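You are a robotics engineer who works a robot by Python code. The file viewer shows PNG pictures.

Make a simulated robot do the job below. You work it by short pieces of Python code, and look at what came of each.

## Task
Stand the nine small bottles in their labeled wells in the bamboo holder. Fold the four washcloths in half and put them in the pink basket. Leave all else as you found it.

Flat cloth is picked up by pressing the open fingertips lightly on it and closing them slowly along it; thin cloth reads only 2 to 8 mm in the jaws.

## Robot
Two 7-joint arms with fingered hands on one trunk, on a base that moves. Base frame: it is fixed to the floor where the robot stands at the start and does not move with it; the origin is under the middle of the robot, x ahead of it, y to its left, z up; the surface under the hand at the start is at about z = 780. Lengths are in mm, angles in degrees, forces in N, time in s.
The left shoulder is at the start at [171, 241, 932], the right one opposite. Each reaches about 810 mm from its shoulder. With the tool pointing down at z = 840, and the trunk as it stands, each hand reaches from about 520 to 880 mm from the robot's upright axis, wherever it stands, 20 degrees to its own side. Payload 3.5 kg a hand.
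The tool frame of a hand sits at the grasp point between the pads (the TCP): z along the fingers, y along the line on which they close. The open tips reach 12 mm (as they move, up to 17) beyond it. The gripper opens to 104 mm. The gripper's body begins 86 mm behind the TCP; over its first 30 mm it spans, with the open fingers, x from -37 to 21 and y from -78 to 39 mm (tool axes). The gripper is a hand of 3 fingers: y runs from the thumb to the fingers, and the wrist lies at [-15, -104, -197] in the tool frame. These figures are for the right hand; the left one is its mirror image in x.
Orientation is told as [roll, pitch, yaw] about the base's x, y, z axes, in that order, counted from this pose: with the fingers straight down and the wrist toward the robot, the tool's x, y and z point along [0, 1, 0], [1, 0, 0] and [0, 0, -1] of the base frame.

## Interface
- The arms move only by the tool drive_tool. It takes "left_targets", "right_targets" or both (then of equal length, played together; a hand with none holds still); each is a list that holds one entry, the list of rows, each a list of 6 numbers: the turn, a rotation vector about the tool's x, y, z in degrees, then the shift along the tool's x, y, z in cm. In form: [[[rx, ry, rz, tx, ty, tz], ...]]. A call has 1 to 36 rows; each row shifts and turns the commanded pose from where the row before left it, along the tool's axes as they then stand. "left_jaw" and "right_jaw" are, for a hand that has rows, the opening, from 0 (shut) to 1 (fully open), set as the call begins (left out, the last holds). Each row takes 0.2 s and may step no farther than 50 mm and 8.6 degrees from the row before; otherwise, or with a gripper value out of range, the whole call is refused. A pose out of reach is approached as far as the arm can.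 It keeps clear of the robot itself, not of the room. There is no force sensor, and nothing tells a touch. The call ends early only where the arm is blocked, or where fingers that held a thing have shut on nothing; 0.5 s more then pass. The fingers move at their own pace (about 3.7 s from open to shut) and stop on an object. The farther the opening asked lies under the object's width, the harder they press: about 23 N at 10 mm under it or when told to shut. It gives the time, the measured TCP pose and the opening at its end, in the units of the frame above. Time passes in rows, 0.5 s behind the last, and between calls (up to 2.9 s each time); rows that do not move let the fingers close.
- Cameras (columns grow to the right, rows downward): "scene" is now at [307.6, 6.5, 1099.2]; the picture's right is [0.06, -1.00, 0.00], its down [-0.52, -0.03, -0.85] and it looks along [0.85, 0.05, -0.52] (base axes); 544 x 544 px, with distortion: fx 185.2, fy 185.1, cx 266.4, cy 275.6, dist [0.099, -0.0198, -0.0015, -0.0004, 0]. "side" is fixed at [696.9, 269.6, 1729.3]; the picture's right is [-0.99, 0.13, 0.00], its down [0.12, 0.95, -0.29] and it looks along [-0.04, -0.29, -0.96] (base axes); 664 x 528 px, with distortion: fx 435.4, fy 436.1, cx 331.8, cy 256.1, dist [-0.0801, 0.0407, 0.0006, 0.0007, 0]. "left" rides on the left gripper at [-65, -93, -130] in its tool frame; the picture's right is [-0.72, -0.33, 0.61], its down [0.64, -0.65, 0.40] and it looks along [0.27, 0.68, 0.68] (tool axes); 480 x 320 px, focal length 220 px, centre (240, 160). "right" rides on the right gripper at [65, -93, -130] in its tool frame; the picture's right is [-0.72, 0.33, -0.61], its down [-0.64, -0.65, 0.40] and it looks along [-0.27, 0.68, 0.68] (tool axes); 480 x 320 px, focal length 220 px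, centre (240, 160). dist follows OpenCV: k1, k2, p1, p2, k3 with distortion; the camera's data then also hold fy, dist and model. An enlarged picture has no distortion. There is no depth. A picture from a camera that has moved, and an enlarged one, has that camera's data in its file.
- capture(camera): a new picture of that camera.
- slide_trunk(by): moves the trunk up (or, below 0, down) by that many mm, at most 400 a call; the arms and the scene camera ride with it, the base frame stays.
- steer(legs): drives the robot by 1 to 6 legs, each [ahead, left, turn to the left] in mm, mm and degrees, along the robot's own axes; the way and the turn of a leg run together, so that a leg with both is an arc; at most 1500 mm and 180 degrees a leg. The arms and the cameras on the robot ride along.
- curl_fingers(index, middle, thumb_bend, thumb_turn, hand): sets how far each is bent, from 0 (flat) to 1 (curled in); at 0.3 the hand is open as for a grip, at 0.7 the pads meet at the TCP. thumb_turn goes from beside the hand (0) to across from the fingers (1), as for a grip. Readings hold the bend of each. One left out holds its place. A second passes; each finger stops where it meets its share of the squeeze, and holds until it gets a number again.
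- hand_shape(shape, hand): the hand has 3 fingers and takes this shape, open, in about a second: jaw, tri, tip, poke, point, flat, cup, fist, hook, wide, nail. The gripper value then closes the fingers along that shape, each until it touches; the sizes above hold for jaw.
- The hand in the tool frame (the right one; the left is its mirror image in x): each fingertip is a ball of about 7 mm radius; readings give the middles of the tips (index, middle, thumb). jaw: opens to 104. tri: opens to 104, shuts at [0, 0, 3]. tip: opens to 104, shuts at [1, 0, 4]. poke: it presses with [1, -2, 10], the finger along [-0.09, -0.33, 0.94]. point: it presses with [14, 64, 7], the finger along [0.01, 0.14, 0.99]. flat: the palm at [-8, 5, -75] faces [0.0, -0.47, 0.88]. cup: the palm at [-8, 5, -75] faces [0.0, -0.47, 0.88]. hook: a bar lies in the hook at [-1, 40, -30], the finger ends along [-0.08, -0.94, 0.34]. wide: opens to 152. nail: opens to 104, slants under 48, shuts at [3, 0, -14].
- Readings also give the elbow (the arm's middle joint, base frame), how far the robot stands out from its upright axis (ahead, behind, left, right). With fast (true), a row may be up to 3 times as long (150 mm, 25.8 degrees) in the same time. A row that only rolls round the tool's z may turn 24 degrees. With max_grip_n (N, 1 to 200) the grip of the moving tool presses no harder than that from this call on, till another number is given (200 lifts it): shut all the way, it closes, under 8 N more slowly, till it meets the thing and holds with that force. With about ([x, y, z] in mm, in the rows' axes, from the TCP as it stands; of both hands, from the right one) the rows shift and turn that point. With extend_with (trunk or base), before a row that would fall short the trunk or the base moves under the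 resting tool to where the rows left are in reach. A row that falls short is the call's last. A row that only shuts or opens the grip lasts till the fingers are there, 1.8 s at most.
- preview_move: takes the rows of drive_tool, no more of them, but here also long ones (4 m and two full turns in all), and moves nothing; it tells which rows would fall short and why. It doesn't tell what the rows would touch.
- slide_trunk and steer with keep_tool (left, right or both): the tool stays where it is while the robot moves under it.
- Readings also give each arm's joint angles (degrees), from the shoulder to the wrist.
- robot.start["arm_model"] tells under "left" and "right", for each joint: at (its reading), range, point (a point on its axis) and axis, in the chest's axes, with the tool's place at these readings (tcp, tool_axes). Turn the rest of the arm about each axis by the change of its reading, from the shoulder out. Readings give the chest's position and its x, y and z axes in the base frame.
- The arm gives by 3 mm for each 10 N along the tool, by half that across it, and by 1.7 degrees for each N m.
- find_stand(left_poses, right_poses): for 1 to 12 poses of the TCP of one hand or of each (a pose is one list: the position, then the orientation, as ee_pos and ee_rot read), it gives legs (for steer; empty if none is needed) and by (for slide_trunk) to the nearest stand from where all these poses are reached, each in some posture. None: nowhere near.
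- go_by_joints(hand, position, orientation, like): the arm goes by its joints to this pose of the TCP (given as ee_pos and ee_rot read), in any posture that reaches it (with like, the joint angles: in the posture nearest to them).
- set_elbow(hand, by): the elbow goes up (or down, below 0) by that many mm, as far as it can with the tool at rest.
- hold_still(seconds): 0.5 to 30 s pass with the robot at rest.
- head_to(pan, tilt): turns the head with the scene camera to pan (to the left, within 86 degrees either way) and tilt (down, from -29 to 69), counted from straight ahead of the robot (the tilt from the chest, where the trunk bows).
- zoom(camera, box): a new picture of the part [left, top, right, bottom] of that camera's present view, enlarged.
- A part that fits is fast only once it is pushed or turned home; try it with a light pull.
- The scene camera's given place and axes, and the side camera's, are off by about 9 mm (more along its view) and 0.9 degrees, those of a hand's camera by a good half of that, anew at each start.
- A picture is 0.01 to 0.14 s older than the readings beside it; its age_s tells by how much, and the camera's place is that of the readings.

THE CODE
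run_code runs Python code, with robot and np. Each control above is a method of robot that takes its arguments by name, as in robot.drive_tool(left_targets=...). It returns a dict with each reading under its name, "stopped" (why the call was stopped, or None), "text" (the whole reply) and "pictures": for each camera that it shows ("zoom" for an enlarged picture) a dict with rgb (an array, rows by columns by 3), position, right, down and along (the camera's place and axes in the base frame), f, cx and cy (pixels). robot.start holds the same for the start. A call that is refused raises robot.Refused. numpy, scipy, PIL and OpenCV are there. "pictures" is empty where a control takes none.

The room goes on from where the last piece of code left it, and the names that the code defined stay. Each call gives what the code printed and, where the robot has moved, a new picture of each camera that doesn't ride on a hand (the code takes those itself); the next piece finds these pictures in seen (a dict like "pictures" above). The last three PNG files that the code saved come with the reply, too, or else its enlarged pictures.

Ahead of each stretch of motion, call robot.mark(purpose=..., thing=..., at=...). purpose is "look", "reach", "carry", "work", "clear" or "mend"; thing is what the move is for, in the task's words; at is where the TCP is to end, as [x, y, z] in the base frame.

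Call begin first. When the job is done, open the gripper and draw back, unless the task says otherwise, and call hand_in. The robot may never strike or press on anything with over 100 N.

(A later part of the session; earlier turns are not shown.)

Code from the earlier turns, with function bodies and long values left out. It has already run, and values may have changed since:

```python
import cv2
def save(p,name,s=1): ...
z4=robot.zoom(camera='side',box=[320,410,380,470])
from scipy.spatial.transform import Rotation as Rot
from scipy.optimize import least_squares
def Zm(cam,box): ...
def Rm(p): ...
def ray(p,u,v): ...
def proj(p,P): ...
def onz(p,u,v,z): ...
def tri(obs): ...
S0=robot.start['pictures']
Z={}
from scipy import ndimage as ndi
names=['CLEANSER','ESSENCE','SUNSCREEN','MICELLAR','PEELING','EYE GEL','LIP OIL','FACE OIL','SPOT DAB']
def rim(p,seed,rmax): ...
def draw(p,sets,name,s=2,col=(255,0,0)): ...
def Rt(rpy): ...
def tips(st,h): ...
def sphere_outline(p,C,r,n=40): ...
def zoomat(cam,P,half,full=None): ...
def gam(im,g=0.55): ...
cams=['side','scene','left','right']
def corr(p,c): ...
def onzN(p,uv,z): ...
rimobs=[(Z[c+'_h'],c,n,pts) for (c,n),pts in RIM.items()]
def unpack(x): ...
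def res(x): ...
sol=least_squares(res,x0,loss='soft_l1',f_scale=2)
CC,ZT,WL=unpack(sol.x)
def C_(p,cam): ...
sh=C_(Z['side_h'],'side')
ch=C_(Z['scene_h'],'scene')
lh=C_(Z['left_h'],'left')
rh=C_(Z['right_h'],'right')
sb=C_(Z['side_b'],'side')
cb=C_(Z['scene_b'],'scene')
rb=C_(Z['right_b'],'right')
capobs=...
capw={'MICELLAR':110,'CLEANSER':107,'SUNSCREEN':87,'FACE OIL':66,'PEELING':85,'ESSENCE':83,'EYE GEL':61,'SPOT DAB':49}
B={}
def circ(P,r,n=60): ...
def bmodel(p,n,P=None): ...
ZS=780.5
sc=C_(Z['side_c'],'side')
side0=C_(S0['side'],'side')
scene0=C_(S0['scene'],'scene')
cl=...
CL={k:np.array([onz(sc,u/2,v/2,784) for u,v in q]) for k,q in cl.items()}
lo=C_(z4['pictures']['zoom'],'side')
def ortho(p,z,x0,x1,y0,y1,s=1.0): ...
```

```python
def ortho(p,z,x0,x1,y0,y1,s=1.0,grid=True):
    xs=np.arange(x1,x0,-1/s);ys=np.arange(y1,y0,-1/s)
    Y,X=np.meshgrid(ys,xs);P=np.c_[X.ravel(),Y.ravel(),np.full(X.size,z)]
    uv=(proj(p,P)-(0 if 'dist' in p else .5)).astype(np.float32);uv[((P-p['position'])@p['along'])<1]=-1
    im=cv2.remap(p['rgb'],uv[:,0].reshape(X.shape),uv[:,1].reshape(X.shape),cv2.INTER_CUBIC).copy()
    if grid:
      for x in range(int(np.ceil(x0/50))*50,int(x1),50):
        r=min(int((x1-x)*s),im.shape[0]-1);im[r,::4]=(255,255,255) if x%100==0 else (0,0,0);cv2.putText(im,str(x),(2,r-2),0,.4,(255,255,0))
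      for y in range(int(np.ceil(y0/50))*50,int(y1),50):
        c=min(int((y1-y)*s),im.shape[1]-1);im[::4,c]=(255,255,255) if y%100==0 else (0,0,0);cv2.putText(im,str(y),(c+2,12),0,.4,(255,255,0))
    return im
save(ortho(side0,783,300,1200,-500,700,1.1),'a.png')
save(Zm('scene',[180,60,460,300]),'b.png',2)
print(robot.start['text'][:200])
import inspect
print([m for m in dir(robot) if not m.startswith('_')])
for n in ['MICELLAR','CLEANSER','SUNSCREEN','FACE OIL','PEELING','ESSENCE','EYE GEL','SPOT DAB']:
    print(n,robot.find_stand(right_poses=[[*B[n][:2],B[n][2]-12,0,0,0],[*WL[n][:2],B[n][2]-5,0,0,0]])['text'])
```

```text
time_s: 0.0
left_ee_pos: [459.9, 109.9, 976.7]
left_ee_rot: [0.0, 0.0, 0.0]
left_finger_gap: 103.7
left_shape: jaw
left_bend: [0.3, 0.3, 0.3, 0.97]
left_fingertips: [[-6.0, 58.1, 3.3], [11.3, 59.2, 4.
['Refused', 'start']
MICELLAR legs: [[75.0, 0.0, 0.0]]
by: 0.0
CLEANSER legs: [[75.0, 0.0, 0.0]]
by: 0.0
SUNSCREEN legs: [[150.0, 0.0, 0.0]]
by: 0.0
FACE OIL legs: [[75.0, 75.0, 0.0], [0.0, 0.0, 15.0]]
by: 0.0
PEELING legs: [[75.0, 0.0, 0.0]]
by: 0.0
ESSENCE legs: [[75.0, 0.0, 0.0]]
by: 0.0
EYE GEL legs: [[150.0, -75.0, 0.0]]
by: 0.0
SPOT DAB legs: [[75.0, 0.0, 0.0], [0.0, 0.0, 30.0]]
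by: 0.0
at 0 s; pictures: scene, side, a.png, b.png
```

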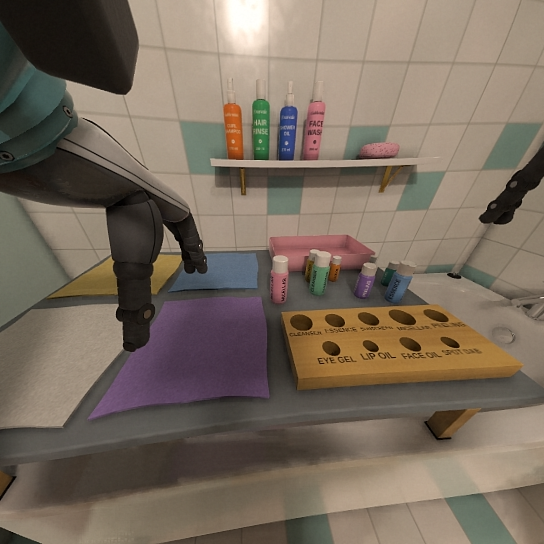

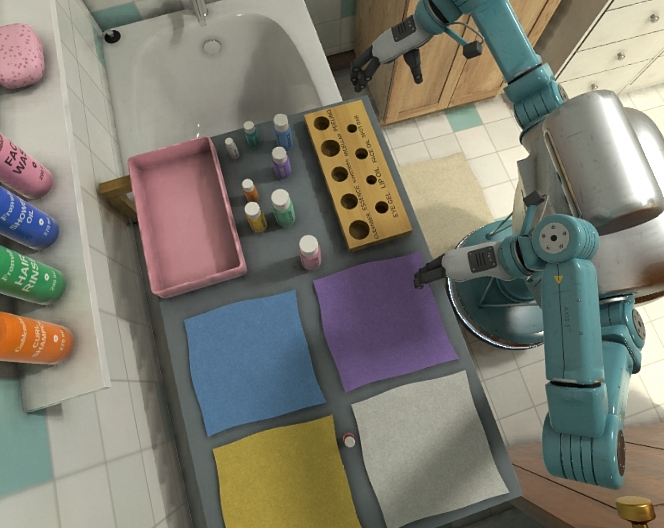

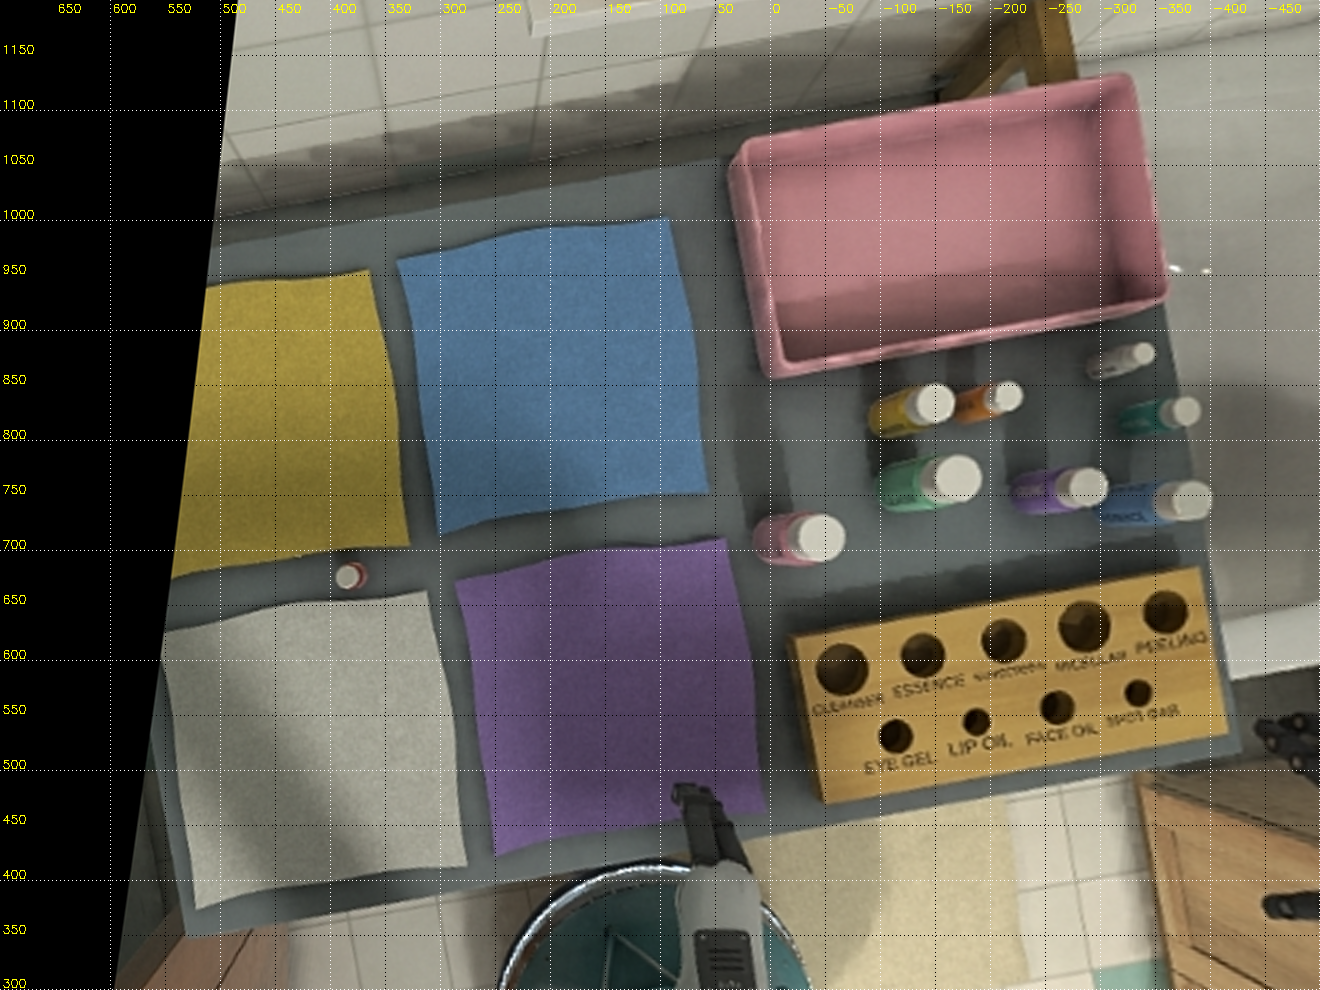

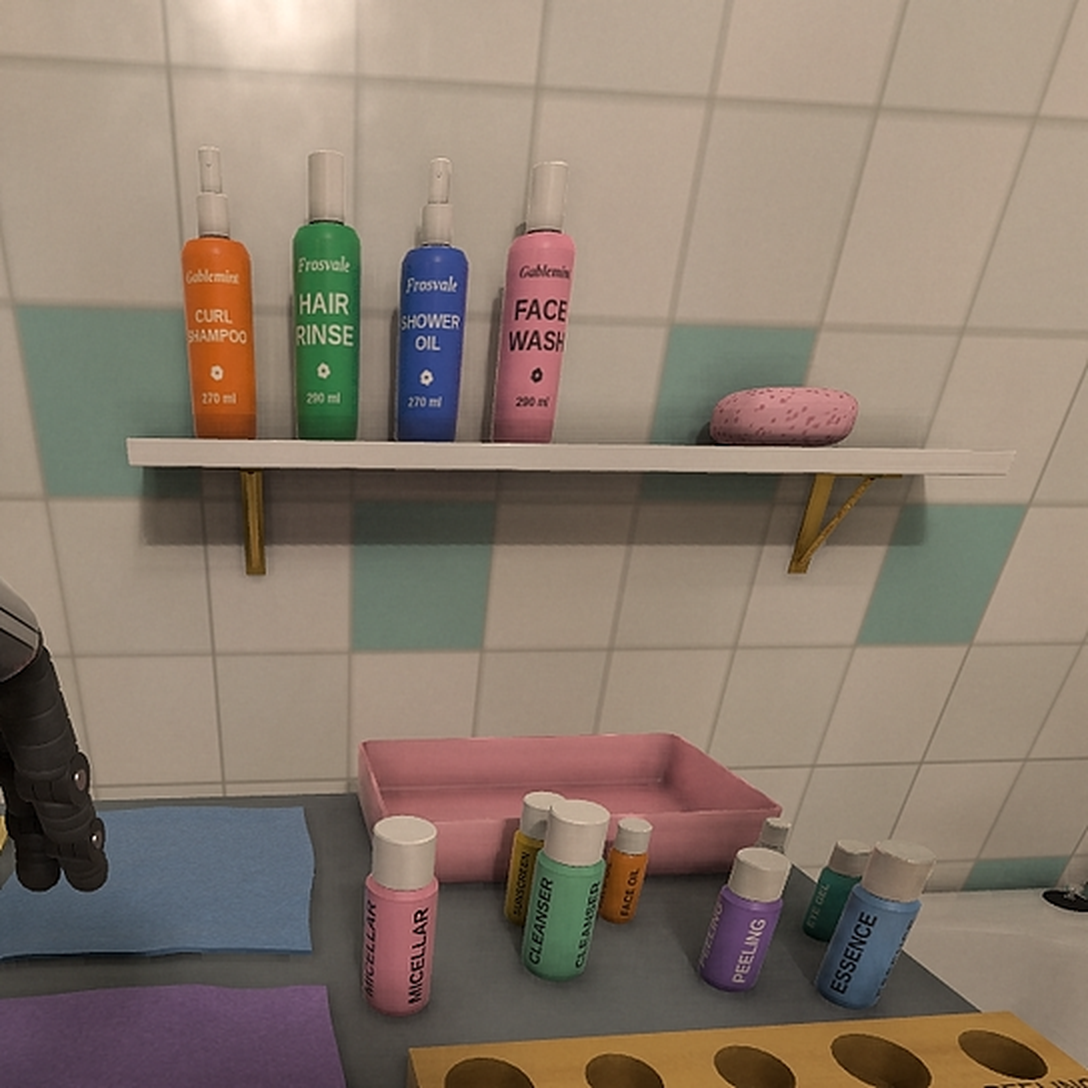

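```python
Z['side_f']=Zm('side',[330,0,664,270]);Z['side_g']=Zm('side',[400,250,664,528]);Z['scene_f']=Zm('scene',[0,330,544,544])
save(Z['side_f'],'a.png',1.6);save(Z['side_g'],'b.png',1.6);save(Z['scene_f'],'c.png',2)
```

```text
at 0 s; pictures: a.png, b.png, c.png
```

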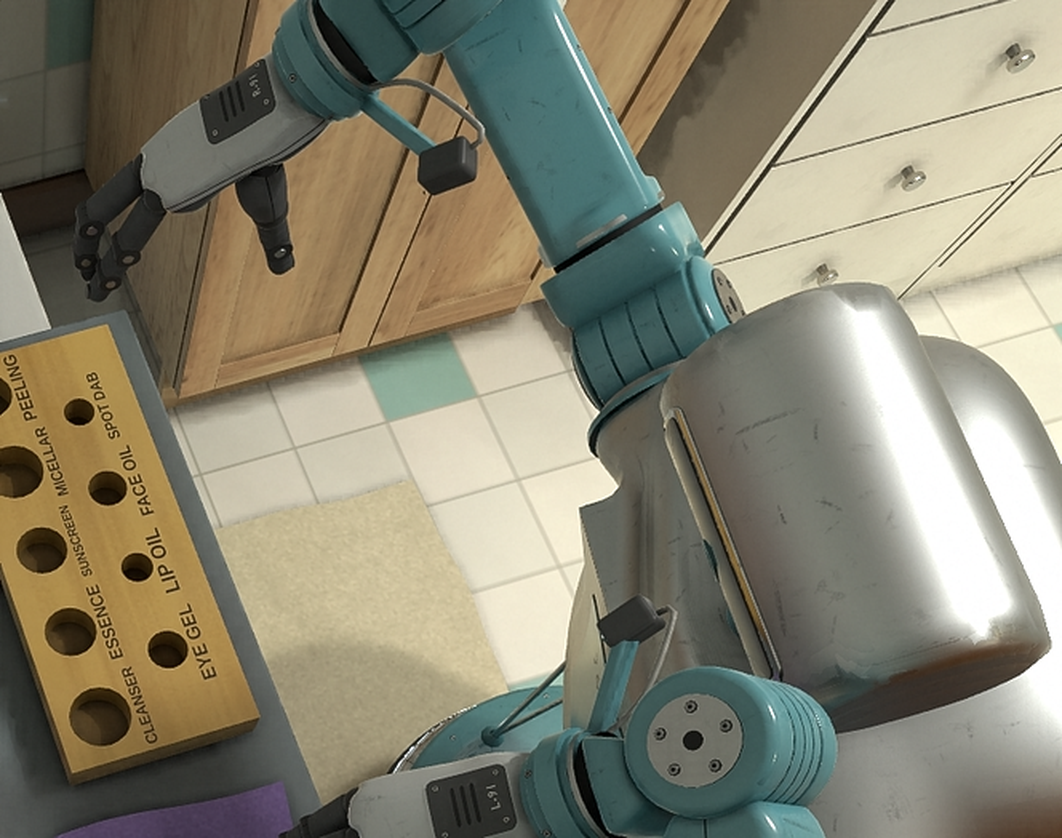

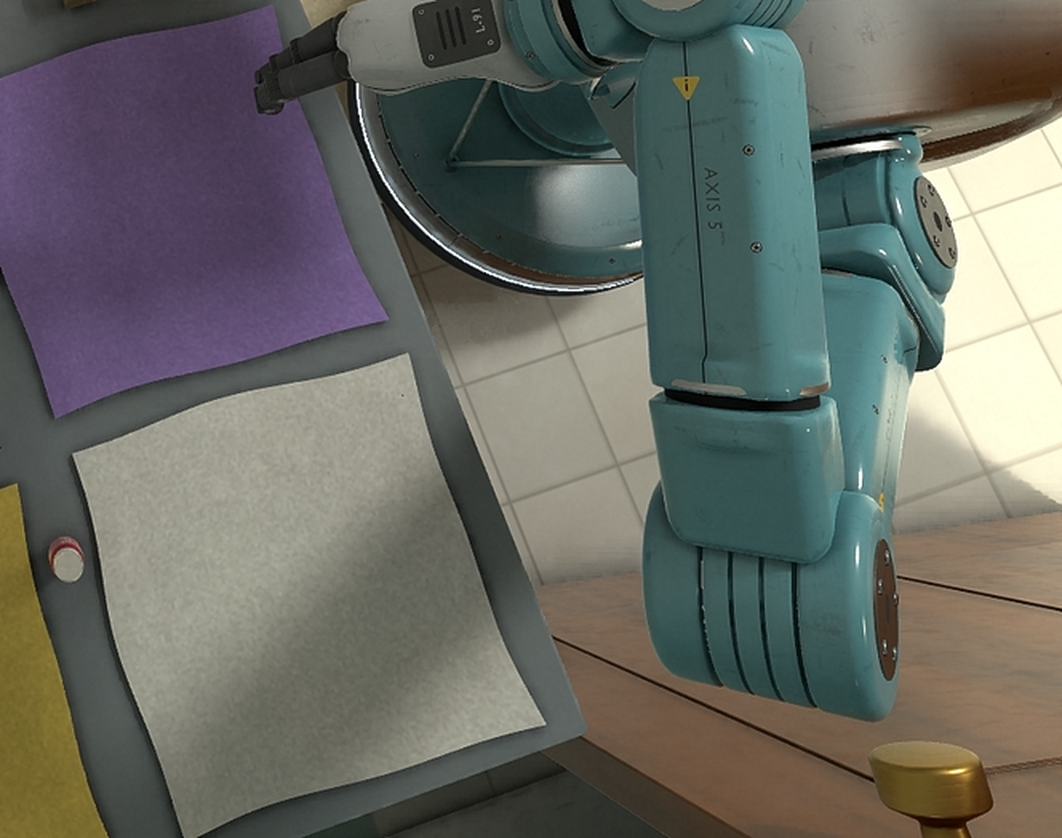

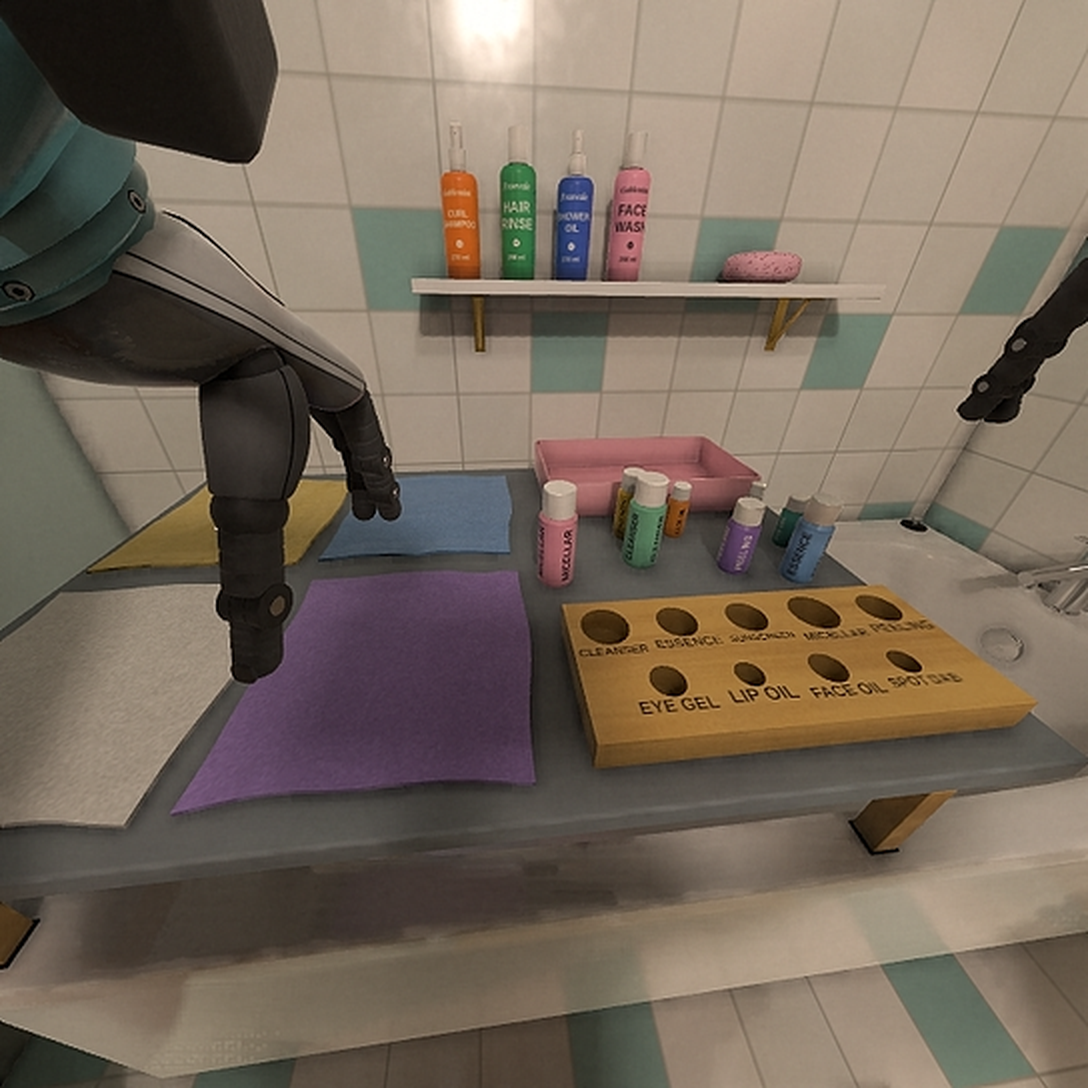

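```python
TH=np.radians(10.05);EA=np.array([np.cos(TH),np.sin(TH),0]);EL=np.array([-np.sin(TH),np.cos(TH),0]);EZ=np.array([0,0,1.])
def al(P): P=np.array(P,float);return np.stack([P[...,:2]@EA[:2],P[...,:2]@EL[:2]]+([P[...,2]] if P.shape[-1]>2 else []),-1)
def xyz(a,l,z): return a*EA+l*EL+z*EZ
sf=C_(Z['side_f'],'side');sg=C_(Z['side_g'],'side');cf=C_(Z['scene_f'],'scene')
print('door floor',[al(onz(sg,u/1.6,v/1.6,10)).round(0) for u,v in [(540,587),(1062,512)]])
print('knob',[al(onz(sg,925/1.6,765/1.6,z)).round(0) for z in (950,1000,1050,1100)])
print('door edge',[al(onz(sg,u/1.6,v/1.6,z)).round(0) for u,v,z in [(583,738,500),(583,738,700),(730,836,900),(730,836,1100)]])
print('cabinet',[al(onz(sf,u/1.6,v/1.6,0)).round(0) for u,v in [(175,405),(520,310)]])
print('mat',[al(onz(sf,u/1.6,v/1.6,5)).round(0) for u,v in [(220,526),(407,479),(508,692)]])
print('base',[onz(sg,u/1.6,v/1.6,z).round(0) for u,v,z in [(348,100,100),(348,100,200),(550,293,100),(550,293,200)]])
print('tub rim',tri([(sh,585/2,72/2),(cf,1088/2,850/2)]))
for z in (500,550,600): print(z,[al(onz(sh,u/2,v/2,z)).round(0) for u,v in [(585,72),(557,0),(465,102)]],[al(onz(cf,u/2,v/2,z)).round(0) for u,v in [(1088,848),(200,985),(1088,930),(165,1075),(880,852)]])
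print('board edge',al(onz(side0,368,96,780)),al(onz(side0,523,495,780)))
print('head front',[onz(sf,u/1.6,v/1.6,z).round(0) for u,v,z in [(582,510,900),(582,510,1000),(565,700,900),(565,700,1000)]])
for k in CL: print(k,al(CL[k]).round(0).tolist())
print({n:al(B[n]).round(0).tolist() for n in B});print({n:al(WL[n][:2]).round(1).tolist() for n in WL})
print('basket',al([[916,-321],[858,8],[1103,-288],[1048,38]]))
```

```text
door floor [array([181., 555.,  10.]), array([-485.,  671.,   10.])]
knob [array([318., 476., 950.]), array([ 345.,  455., 1000.]), array([ 371.,  434., 1050.]), array([ 398.,  412., 1100.])]
door edge [array([351., 560., 500.]), array([413., 493., 700.]), array([416., 496., 900.]), array([ 492.,  412., 1100.])]
cabinet [array([ 170., -870.,   -0.]), array([-399., -869.,    0.])]
mat [array([ 176., -654.,    5.]), array([-116., -644.,    5.]), array([-123., -286.,    5.])]
base [array([219., -46., 100.]), array([248., -26., 200.]), array([ 17., 231., 100.]), array([ 59., 233., 200.])]
tub rim (array([ 550.18319281, -587.76009137,  567.06876741]), [np.float64(12.480067081066196), np.float64(12.480067081066123)])
500 [array([ 432., -709.,  500.]), array([ 433., -758.,  500.]), array([ 500., -711.,  500.])] [array([ 452., -774.,  500.]), array([441., 253., 500.]), array([ 387., -678.,  500.]), array([388., 252., 500.]), array([ 474., -510.,  500.])]
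550 [array([ 444., -675.,  550.]), array([ 445., -721.,  550.]), array([ 509., -676.,  550.])] [array([ 439., -713.,  550.]), array([429., 227., 550.]), array([ 380., -625.,  550.]), array([380., 227., 550.]), array([ 460., -472.,  550.])]
600 [array([ 456., -640.,  600.]), array([ 457., -684.,  600.]), array([ 518., -641.,  600.])] [array([ 427., -653.,  600.]), array([417., 202., 600.]), array([ 372., -573.,  600.]), array([373., 202., 600.]), array([ 445., -433.,  600.])]
board edge [ 431.69623603 -509.24499274  780.        ] [433.12401902 463.93687049 780.        ]
head front [array([ 242., -133.,  900.]), array([ 296.,  -84., 1000.]), array([289.,   6., 900.]), array([ 338.,   38., 1000.])]
purple [[707.0, -83.0, 784.0], [455.0, -74.0, 784.0], [460.0, 176.0, 784.0], [711.0, 168.0, 784.0]]
blue [[1004.0, -82.0, 784.0], [751.0, -75.0, 784.0], [755.0, 175.0, 784.0], [1008.0, 168.0, 784.0]]
white [[707.0, 194.0, 784.0], [454.0, 201.0, 784.0], [460.0, 450.0, 784.0], [711.0, 444.0, 784.0]]
yellow [[1003.0, 194.0, 784.0], [750.0, 201.0, 784.0]]
{'MICELLAR': [696.0, -128.0, 904.0], 'CLEANSER': [724.0, -245.0, 898.0], 'SUNSCREEN': [787.0, -247.0, 878.0], 'FACE OIL': [784.0, -317.0, 858.0], 'PEELING': [698.0, -362.0, 873.0], 'ESSENCE': [673.0, -433.0, 888.0], 'EYE GEL': [746.0, -466.0, 853.0], 'SPOT DAB': [800.0, -442.0, 848.0]}
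{'CLEANSER': [575.5, -156.0], 'ESSENCE': [575.5, -228.3], 'SUNSCREEN': [575.5, -300.5], 'MICELLAR': [575.6, -372.8], 'PEELING': [575.6, -445.1], 'EYE GEL': [509.4, -192.1], 'LIP OIL': [509.4, -264.4], 'FACE OIL': [509.4, -336.7], 'SPOT DAB': [509.4, -409.0]}
basket [[ 845.92783736 -475.92341188]
 [ 846.23077209 -141.85020399]
 [1035.81722781 -476.06267504]
 [1038.55060751 -145.46695723]]
at 0 s; pictures: none, as the robot has not moved
```

```python
AM=robot.start['arm_model']
def fk(h,q,chest):
    m=AM[h];cp,cR=chest
    R=np.eye(3);t=np.zeros(3);pts=[];axs=[]
    for i in range(7):
        p=np.array(m['point'][i]);a=np.array(m['axis'][i]);a=a/np.linalg.norm(a)
        pts.append(R@p+t);axs.append(R@a)
        th=np.radians(q[i]-m['at'][i]);K=np.array([[0,-a[2],a[1]],[a[2],0,-a[0]],[-a[1],a[0],0]])
        Ri=np.eye(3)+np.sin(th)*K+(1-np.cos(th))*K@K
        t=R@(p-Ri@p)+t;R=R@Ri
    P=R@np.array(m['tcp'])+t;Rr=R@np.array(m['tool_axes']).T
    return cp+cR@P,cR@Rr,cp+np.array(pts)@cR.T,np.array(axs)@cR.T
def chest_of(st): return np.array(st['chest position']),np.array(st['chest axes']).T
CH0=chest_of(robot.start)
def chest_at(x,y,hd):
    Rz=Rot.from_euler('z',hd,degrees=True).as_matrix()
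    return np.array([x,y,0])+Rz@(CH0[0]-np.array([-3,-2.4,0])*0),Rz@CH0[1]
def ik(h,P,R,chest,q0=None,it=60,marg=3):
    m=AM[h];q=np.array(q0 if q0 is not None else m['at'],float);lo,hi=np.array(m['range']).T;lo=lo+marg;hi=hi-marg
    for k in range(it):
        p,r,pts,axs=fk(h,q,chest)
        e=np.r_[(P-p)/200,Rot.from_matrix(R@r.T).as_rotvec()]
        if np.linalg.norm(e)<1e-3: break
        J=np.vstack([np.cross(axs,p-pts).T/200,axs.T])
        free=np.ones(7,bool)
        for _ in range(3):
            Jf=J*free;dq=np.degrees(Jf.T@np.linalg.solve(Jf@Jf.T+0.002*np.eye(6),e))
            bad=((q<=lo+1e-6)&(dq<0))|((q>=hi-1e-6)&(dq>0))
            if not bad.any(): break
            free&=~bad
        dq*=min(1,15/max(1e-9,np.abs(dq).max()));q=np.clip(q+dq,lo,hi)
    p,r,pts,axs=fk(h,q,chest)
    return q,np.linalg.norm(P-p),np.degrees(np.linalg.norm(Rot.from_matrix(R@r.T).as_rotvec())),pts
print(fk('right',AM['right']['at'],CH0)[0],fk('left',AM['left']['at'],CH0)[2].round(0))
for z,yaw in ((840,0),(840,25),(940,0),(940,25)):
    print('z',z,'yaw',yaw)
    for x in range(900,349,-50):
        s=''
        for y in range(300,-501,-50):
            q,e,ea,_=ik('right',np.array([x,y,z]),Rt([0,0,yaw]),CH0)
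            s+=' #' if e<2 and ea<1 else ' .'
        print(x,s)
```

```text
[ 519.77098 -264.4     1035.01146] [[ 171.  174.  932.]
 [ 171.  240.  932.]
 [ 228.  294.  979.]
 [ 367.  396. 1104.]
 [ 376.  310. 1141.]
 [ 355.  125. 1174.]
 [ 389.  125. 1130.]]
z 840 yaw 0
900  . . . . . . . . . . . . . . . . .
850  . . . . . . . . . . # # . . . . .
800  . . . . . . # # # # # # # # # # .
750  . . . . . # # # # # # # # # # # #
700  . . . . # # # # # # # # # # # # #
650  . . . # # # # # # # # # # # # # #
600  . . . # # # # # # # # # # # # # #
550  . . . # # # # # # # # # # # # # #
500  . . . # # # # # # # # # # # # # #
450  . . . # # # # # . . . . . . # # #
400  . . . # # # # . . . . . . . . # #
350  . . . . # # # . . . . . . . . # #
z 840 yaw 25
900  . . . . . . . . . . . . . . . . .
850  . . . . . . . . . . . . . . . . .
800  . . . . . . # # # # # # # # . . .
750  . . . . # # # # # # # # # # # # .
700  . . . # # # # # # # # # # # # # #
650  . . . # # # # # # # # # # # # # #
600  . . # # # # # # # # # # # # # # #
550  . . # # # # # # # # # # # # # # #
500  . . # # # # # # # # # # # # # # #
450  . . # # # # # # . . . . # # # # #
400  . . # # # # # . . . . . . . # # #
350  . . . # # # . . . . . . . . # # #
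z 940 yaw 0
900  . . . . . . . . . . . . . . . . .
850  . . . . . . . . . . . . . . . . .
800  . . . . . . . . # # # # # # . . .
750  . . . . . # # # # # # # # # # # #
700  . . . . # # # # # # # # # # # # #
650  . . . . # # # # # # # # # # # # #
600  . . . # # # # # # # # # # # # # #
550  . . . # # # # # # # # # # # # # #
500  . . . # # # # # # # # # # # # # #
450  . . . # # # # # # # # # # # # # #
400  . . . # # # # # # # . . # # # # #
350  . . . # # # # # # . . . . # # # #
z 940 yaw 25
900  . . . . . . . . . . . . . . . . .
850  . . . . . . . . . . . . . . . . .
800  . . . . . . . . # # # # . . . . .
750  . . . . . # # # # # # # # # # . .
700  . . . . # # # # # # # # # # # # #
650  . . . # # # # # # # # # # # # # #
600  . . # # # # # # # # # # # # # # #
550  . . # # # # # # # # # # # # # # #
500  . . # # # # # # # # # # # # # # #
450  . . # # # # # # # # # # # # # # #
400  . . # # # # # # # # # # # # # # #
350  . . # # # # # # . . . . # # # # #
at 0 s; pictures: none, as the robot has not moved
```

```python
from scipy.spatial.transform import Slerp
ST=robot.start
CMD={h:[np.array(ST[h+'_ee_pos'],float),Rt(ST[h+'_ee_rot'])] for h in ('left','right')}
def sync(hs=('left','right')):
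    for h in hs: CMD[h]=[np.array(ST[h+'_ee_pos'],float),Rt(ST[h+'_ee_rot'])]
def dense(P0,R0_,way,rad=40):
    Ps=[P0]+[np.array(w[0],float) for w in way];Rs=[R0_]
    for w in way: Rs.append(Rs[-1] if w[1] is None else (Rt(w[1]) if np.ndim(w[1])==1 else w[1]))
    seg=[max(np.linalg.norm(Ps[i+1]-Ps[i]),1e-6) for i in range(len(way))]
    U=np.linspace(0,len(way),200*len(way)+1);Ps=np.array(Ps)
    X=np.stack([np.interp(U,np.arange(len(Ps)),Ps[:,k]) for k in range(3)],1)
    for i in range(1,len(way)):
        r=way[i-1][2] if len(way[i-1])>2 else rad
        fa=min(r/seg[i-1],.5);fb=min(r/seg[i],.5)
        if r<=0: continue
        A=Ps[i]+(Ps[i-1]-Ps[i])*fa;Bq=Ps[i]+(Ps[i+1]-Ps[i])*fb
        m=(U>=i-fa)&(U<=i+fb);t=np.where(U[m]<i,.5*(U[m]-i+fa)/fa,.5+.5*(U[m]-i)/fb)[:,None]
        X[m]=(1-t)**2*A+2*t*(1-t)*Ps[i]+t**2*Bq
    Q=Slerp(np.arange(len(Ps)),Rot.from_matrix(np.array(Rs)))(U)
    ds=np.maximum(np.linalg.norm(np.diff(X,axis=0),axis=1),np.degrees((Q[:-1].inv()*Q[1:]).magnitude())*5.9)+1e-9
    return np.r_[0,np.cumsum(ds)],X,Q
def profile(Lg,v,acc,dec):
    s=np.linspace(0,Lg,400);m=(s[1:]+s[:-1])/2
    vv=np.minimum(v,np.minimum(np.sqrt(2*acc*m+4),np.sqrt(2*dec*(Lg-m)+2)))
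    return s,np.r_[0,np.cumsum(np.diff(s)/vv)]
def plan(ways,v=44,acc=16,dec=9,rad=40):
    D={h:dense(*CMD[h],w,rad) for h,w in ways.items()}
    PR={h:profile(D[h][0][-1],v,acc,dec) for h in D}
    N=max(1,int(np.ceil(max(p[1][-1] for p in PR.values()))));out={}
    for h in D:
        S,X,Q=D[h];s,t=PR[h];sk=np.interp(np.linspace(0,t[-1],N+1)[1:],t,s)
        Pk=np.stack([np.interp(sk,S,X[:,k]) for k in range(3)],1);Rk=Slerp(S,Q)(np.clip(sk,0,S[-1])).as_matrix()
        out[h]=list(zip(Pk,Rk))
    return out
def rows_of(h,poses):
    P,R=CMD[h];rows=[]
    for p,r in poses:
        rows.append([float(x) for x in np.r_[np.degrees(Rot.from_matrix(R.T@r).as_rotvec()),R.T@(p-P)/10].round(4)]);P,R=p,r
    return rows
def show(hs=('left','right')):
    print('t',ST['time_s'],'stopped',ST['stopped'],'base',ST['robot x, y, heading'],'chest',ST['chest position'])
    for h in hs: print(' ',h,ST[h+'_ee_pos'],ST[h+'_ee_rot'],'err',(np.array(ST[h+'_ee_pos'])-CMD[h][0]).round(1),'gap',ST[h+'_finger_gap'],'elbow',ST[h+'_elbow'],'q',ST[h+'_joint angles'])
def pv(ways,**k):
    pl=plan(ways,**k);r=robot.preview_move(**{h+'_targets':[rows_of(h,p)] for h,p in pl.items()});print(len(list(pl.values())[0]),'rows:',r['text']);return r
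def run(pl,jaw={},grip=None,quiet=False):
    global ST
    kw={h+'_targets':[rows_of(h,p)] for h,p in pl.items()}
    for h,g in jaw.items(): kw[h+'_jaw']=float(np.clip(g/104,0,1))
    if grip: kw['max_grip_n']=grip
    ST=robot.drive_tool(**kw)
    for h,p in pl.items(): CMD[h]=[p[-1][0].copy(),p[-1][1].copy()]
    if not quiet or ST['stopped']: show(pl.keys())
    if ST['stopped']: print(ST['text']);raise RuntimeError('stopped')
    return ST
def go(ways,jaw={},grip=None,quiet=False,**k): return run(plan(ways,**k),jaw,grip,quiet)
def jaws(jaw,grip=None,n=1): return run({h:[tuple(CMD[h])]*n for h in jaw},jaw,grip)
def steer(legs,**k):
    global ST
    ST=robot.steer(legs=legs,**k);sync();show()
    if ST['stopped']: print(ST['text'])
def mark(p,t,at): robot.mark(purpose=p,thing=t,at=[float(round(x,1)) for x in at])
draw(sh,[proj(sh,circ([*WL[n][:2],z],WL[n][2],40))-.5 for n in names for z in (787,)],'a.png')
mark('reach','lip oil and spot dab bottles',[676,377,845])
steer([[55,0,0]])
```

```text
t 1.2 stopped None base [54.1, -3.7, -0.1] chest [207.8, -0.0, 940.6]
  left [514.5, 109.9, 976.3] [0.0, 0.1, 0.0] err [0. 0. 0.] gap 103.7 elbow [421.0, 396.0, 1104.0] q [154.9, 36.1, -75.7, 123.7, 100.8, -101.9, 89.0]
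  right [574.4, -264.4, 1034.5] [0.0, 0.0, 0.0] err [0. 0. 0.] gap 103.7 elbow [363.0, -476.0, 1064.0] q [157.2, 56.4, -78.6, 107.8, 97.5, -103.9, 52.6]
at 1 s; pictures: scene, side, a.png
```

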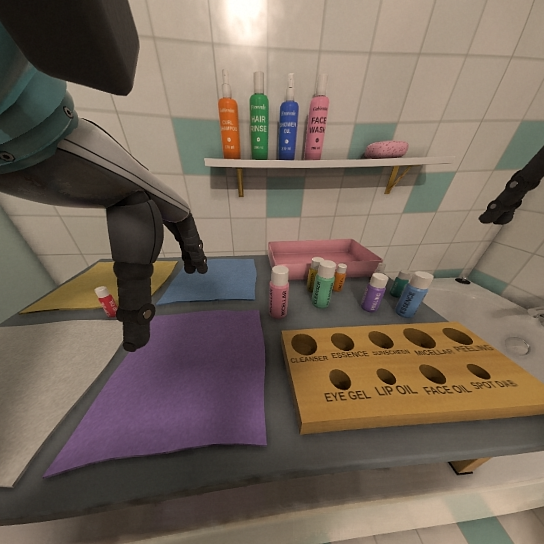

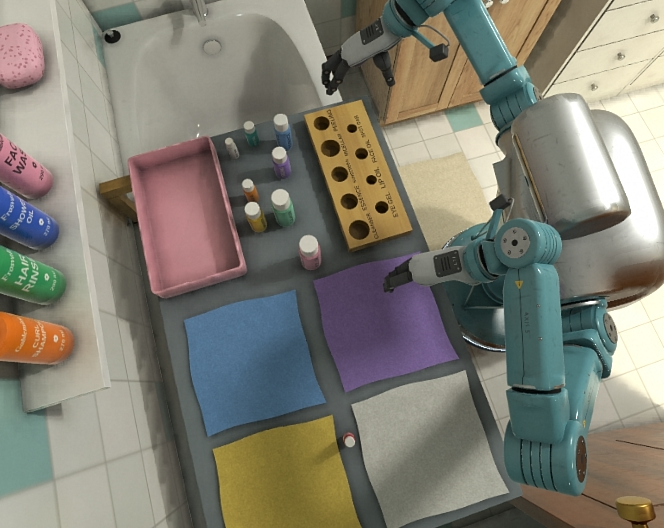

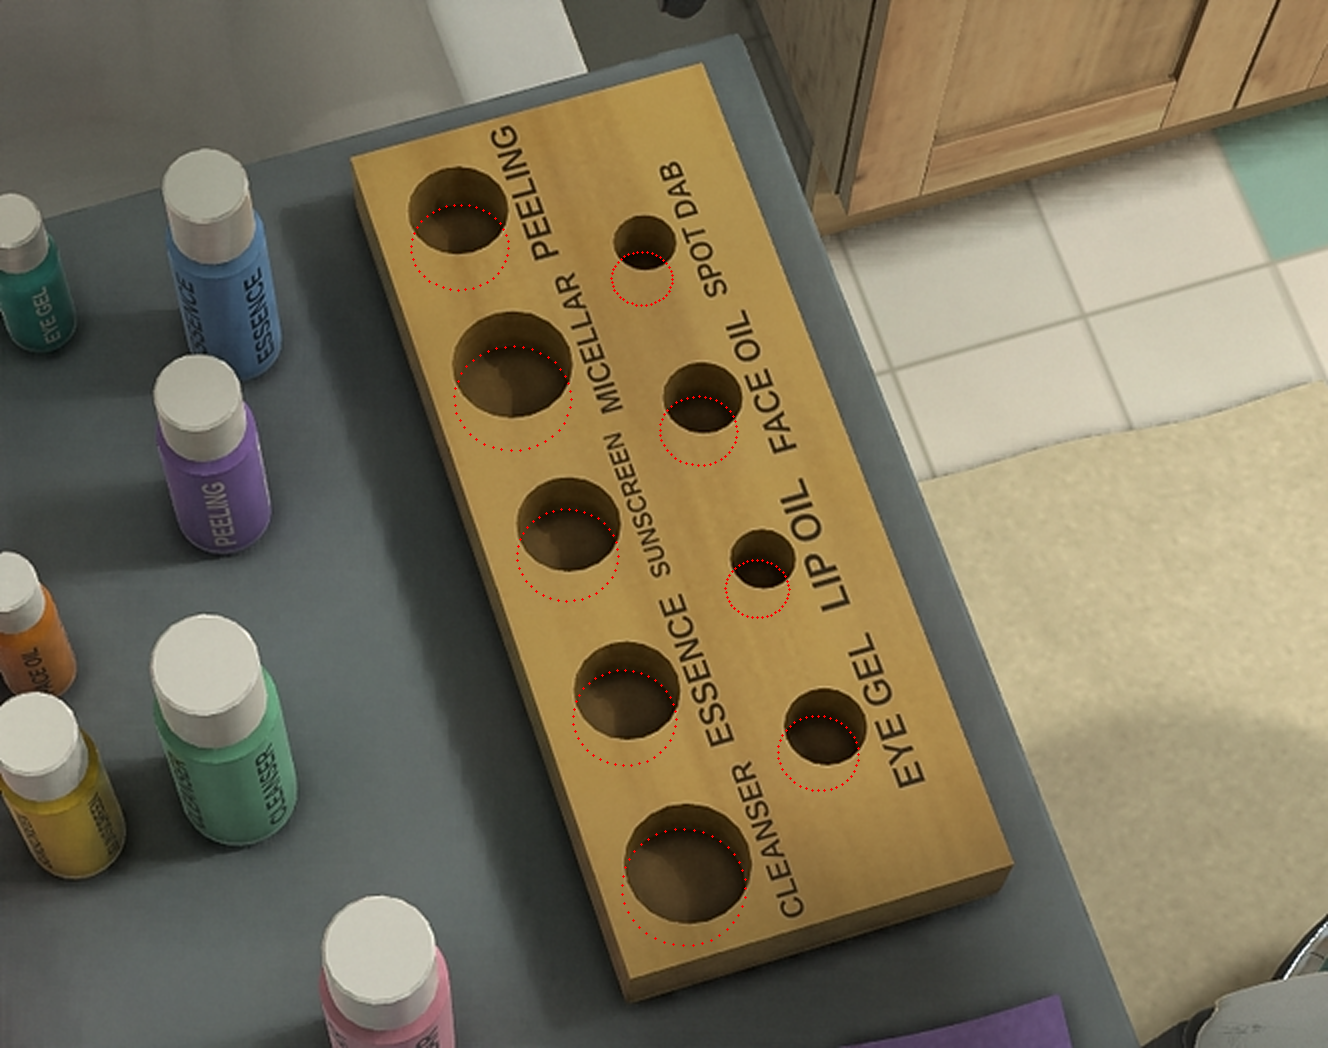

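```python
def cap(cam): return robot.capture(camera=cam)['pictures'][cam]
def zpts(cam,P,pad=8,full=None):
    p=C_(full or cap(cam),cam);uv=proj(p,P);H,Wd=p['rgb'].shape[:2]
    lo=np.maximum(uv.min(0)-pad,0);hi=np.minimum(uv.max(0)+pad,[Wd,H])
    if np.any(hi-lo<4): return None
    return Zm(cam,[int(lo[0]),int(lo[1]),int(np.ceil(hi[0])),int(np.ceil(hi[1]))])
def rim2(p,cam,n,srch=2.5):
    q=C_(p,cam);g=ndi.gaussian_filter(p['rgb'][...,0].astype(float),0.6);rgb=p['rgb'].astype(float)
    c=np.array([*WL[n][:2],ZT]);pts=[];s=np.arange(-srch,srch+.01,0.05);H,Wd=g.shape
    for t in np.linspace(0,2*np.pi,72,endpoint=False):
        X=proj(q,c+np.outer(WL[n][2]+s,[np.cos(t),np.sin(t),0]))-.5
        if X.min()<1 or X[:,0].max()>Wd-2 or X[:,1].max()>H-2: continue
        val=ndi.map_coordinates(g,[X[:,1],X[:,0]],order=3,prefilter=False);d=np.gradient(val);i=np.argmax(d)
        co=rgb[int(X[-1,1]),int(X[-1,0])];ci=rgb[int(X[0,1]),int(X[0,0])]
        if 6<i<len(s)-7 and val[-1]>1.3*val[0] and co[0]>1.6*co[2] and ci[0]>1.5*ci[2] and co[1]>.55*co[0]:
            w=np.clip(d-.5*d[i],0,None);w[np.abs(s-s[i])>1.2]=0;pts.append(w@X/w.sum())
    return np.array(pts)
def addrims(cam,ns):
    z=zpts(cam,np.vstack([circ([*WL[n][:2],ZT],WL[n][2]+3,12) for n in ns]),4);k=[]
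    if z is None: return
    for n in ns:
        pts=rim2(z,cam,n)
        if len(pts)>45:
            P=onzN(C_(z,cam),pts,ZT)[:,:2]
            f=least_squares(lambda c:np.linalg.norm(P-c,axis=1)-WL[n][2],WL[n][:2],loss='soft_l1',f_scale=.3)
            rimobs.append((z,cam,n,pts));k.append((n,len(pts),(f.x-WL[n][:2]).round(1).tolist()))
    print(cam,k);return z
def refit():
    global sol,CC,ZT,WL
    sol=least_squares(res,sol.x,loss='soft_l1',f_scale=2,max_nfev=12);CC,ZT,WL=unpack(sol.x)
    print({c:CC[c].round(2).tolist() for c in cams},round(ZT,1),{n:WL[n][:2].round(1).tolist() for n in ('CLEANSER','PEELING','LIP OIL')})
addrims('scene',names);addrims('right',names);addrims('left',['CLEANSER','ESSENCE','EYE GEL','LIP OIL','SUNSCREEN'])
zl=zpts('scene',np.array([[676,377,780],[676,377,850]]),8);zl2=zpts('left',np.array([[676,377,780],[676,377,850]]),8)
draw(zl,[proj(C_(zl,'scene'),circ([676.5,377.4,z],9.5))-.5 for z in (783,845)],'a.png',1.5)
pv({'left':[([676.5,377.4,900],[0,0,10]),([676.5,377.4,842],None)],'right':[([840,-296,930],[0,0,5]),([865,-296,890],[0,0,5]),([865,-296,843],None)]})
```

```text
scene [('CLEANSER', 72, [-0.2, 0.2]), ('ESSENCE', 72, [-0.2, 0.2]), ('SUNSCREEN', 72, [-0.2, 0.2]), ('MICELLAR', 72, [-0.2, 0.2]), ('PEELING', 72, [-0.2, 0.2]), ('EYE GEL', 72, [-0.1, 0.2]), ('LIP OIL', 72, [-0.2, 0.2]), ('FACE OIL', 72, [-0.2, 0.2]), ('SPOT DAB', 72, [-0.2, 0.2])]
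right [('ESSENCE', 72, [-0.2, 0.3]), ('SUNSCREEN', 72, [-0.2, 0.3]), ('MICELLAR', 72, [-0.2, 0.2]), ('PEELING', 72, [-0.2, 0.2]), ('LIP OIL', 72, [-0.3, 0.3]), ('FACE OIL', 72, [-0.3, 0.2]), ('SPOT DAB', 72, [-0.3, 0.1])]
left [('CLEANSER', 72, [-0.1, 0.3]), ('ESSENCE', 72, [-0.1, 0.3]), ('EYE GEL', 46, [-0.1, 0.3])]
13 rows: every row is in reach
left fingertips at the last pose, as now bent (base frame): [[734.0, 382.0, 840.0], [732.0, 398.0, 839.0], [618.0, 367.0, 840.0]]
right fingertips at the last pose, as now bent (base frame): [[922.0, -285.0, 840.0], [924.0, -302.0, 839.0], [806.0, -301.0, 841.0]]
at 1 s; pictures: scene, side, a.png
```

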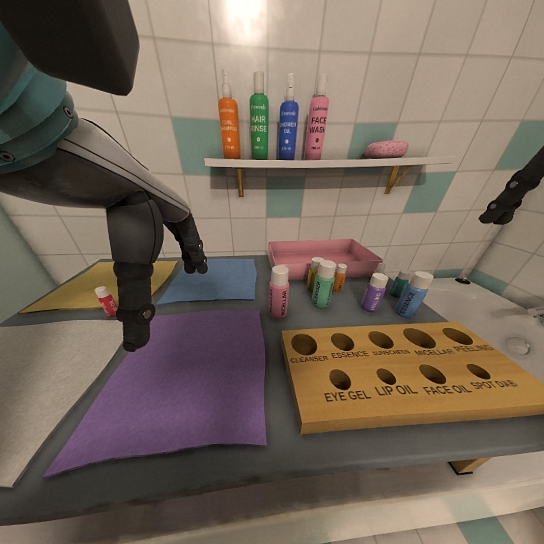

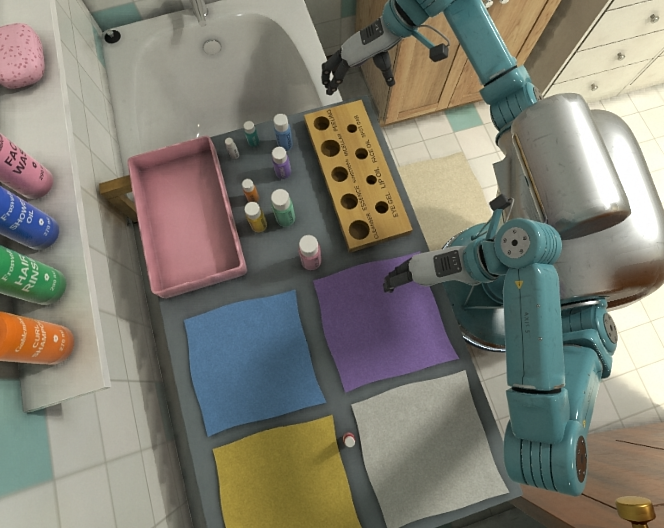

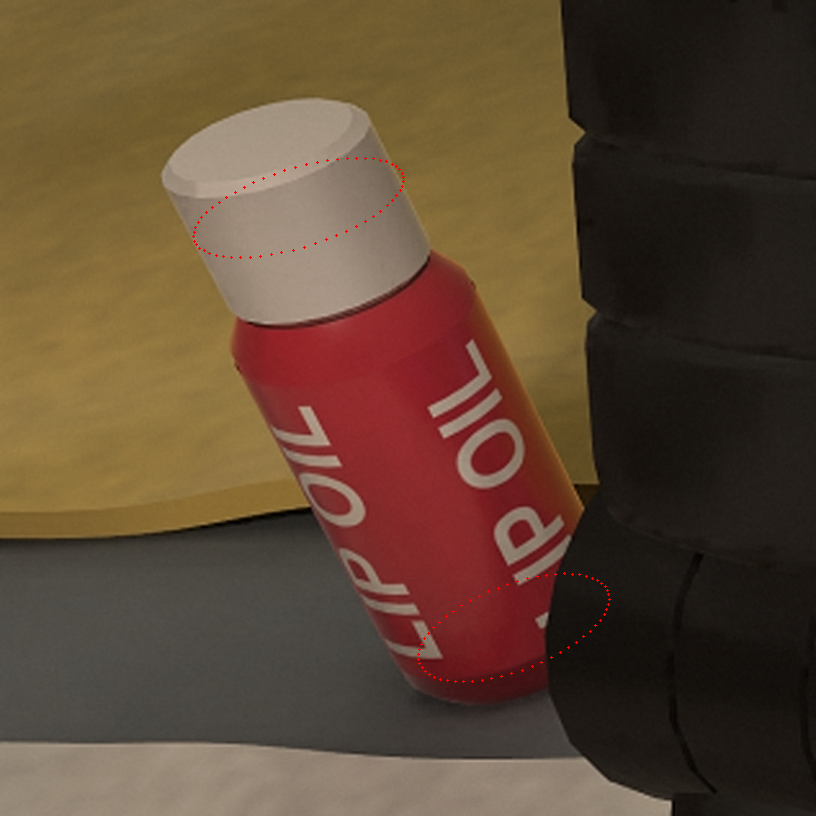

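```python
P,r=tri([(C_(zl,'scene'),266/1.5,144/1.5),(lo,329.5,275.5)]);print(P,r);B['LIP OIL']=P
CAPD={'MICELLAR':37,'CLEANSER':37,'SUNSCREEN':31,'PEELING':31,'ESSENCE':31,'FACE OIL':24,'EYE GEL':24,'SPOT DAB':19,'LIP OIL':19}
def tcp_for(h,xy,z,yaw,off=None):
    off=np.array([-2. if h=='right' else 2.,0,0]) if off is None else off
    return np.array([xy[0],xy[1],z])-Rt([0,0,yaw])@np.array([off[0],off[1],0])
gl=tcp_for('left',B['LIP OIL'],B['LIP OIL'][2]-5,10);gr=tcp_for('right',B['SPOT DAB'],B['SPOT DAB'][2]-5,5)
mark('reach','lip oil and spot dab bottles',gr)
go({'left':[(gl+[0,0,75],[0,0,10]),(gl+[0,0,28],None)],'right':[([835,-293,935],[0,0,5]),(gr+[0,0,62],None),(gr+[0,0,28],None)]},jaw={'left':38,'right':36})
def handview(h,n,P=None):
    P=B[n] if P is None else P
    z=zpts(h,np.array([P+[0,0,30],[P[0],P[1],780]]),25);q=C_(z,h)
    return draw(z,[proj(q,circ(P-[0,0,1],CAPD[n]/2))-.5,proj(q,circ([P[0],P[1],783],WL[n][2]-2.3))-.5]+[sphere_outline(q,c,7,16) for c in tips(ST,h)],None,2)
save(np.vstack([handview('left','LIP OIL'),handview('right','SPOT DAB')]),'a.png')
print(ST['left_fingertips'],ST['right_fingertips'])
```

```text
[676.37583064 377.16472985 853.69749017] [np.float64(0.1889486442967915), np.float64(0.18894864429673935)]
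t 4.1 stopped None base [54.4, -3.7, -0.1] chest [207.4, 0.0, 941.3]
  left [677.0, 374.8, 877.3] [-0.2, -0.1, 10.1] err [ 0.3 -0.4  0.6] gap 37.8 elbow [350.0, 513.0, 978.0] q [134.2, 69.6, -86.0, 105.9, 75.8, -83.2, 45.8]
  right [864.5, -293.6, 870.3] [-0.1, 0.1, 5.1] err [-0.3  0.3 -0.4] gap 35.1 elbow [496.0, -363.0, 993.0] q [127.0, 29.2, -83.9, 44.6, 81.8, -69.4, 11.0]
[[-6.2, 25.5, 3.8], [11.2, 27.0, 4.3], [-0.3, -26.4, 2.6]] [[5.4, 25.6, 3.9], [-11.5, 25.3, 4.1], [-0.2, -27.0, 3.9]]
at 4 s; pictures: scene, side, a.png
```

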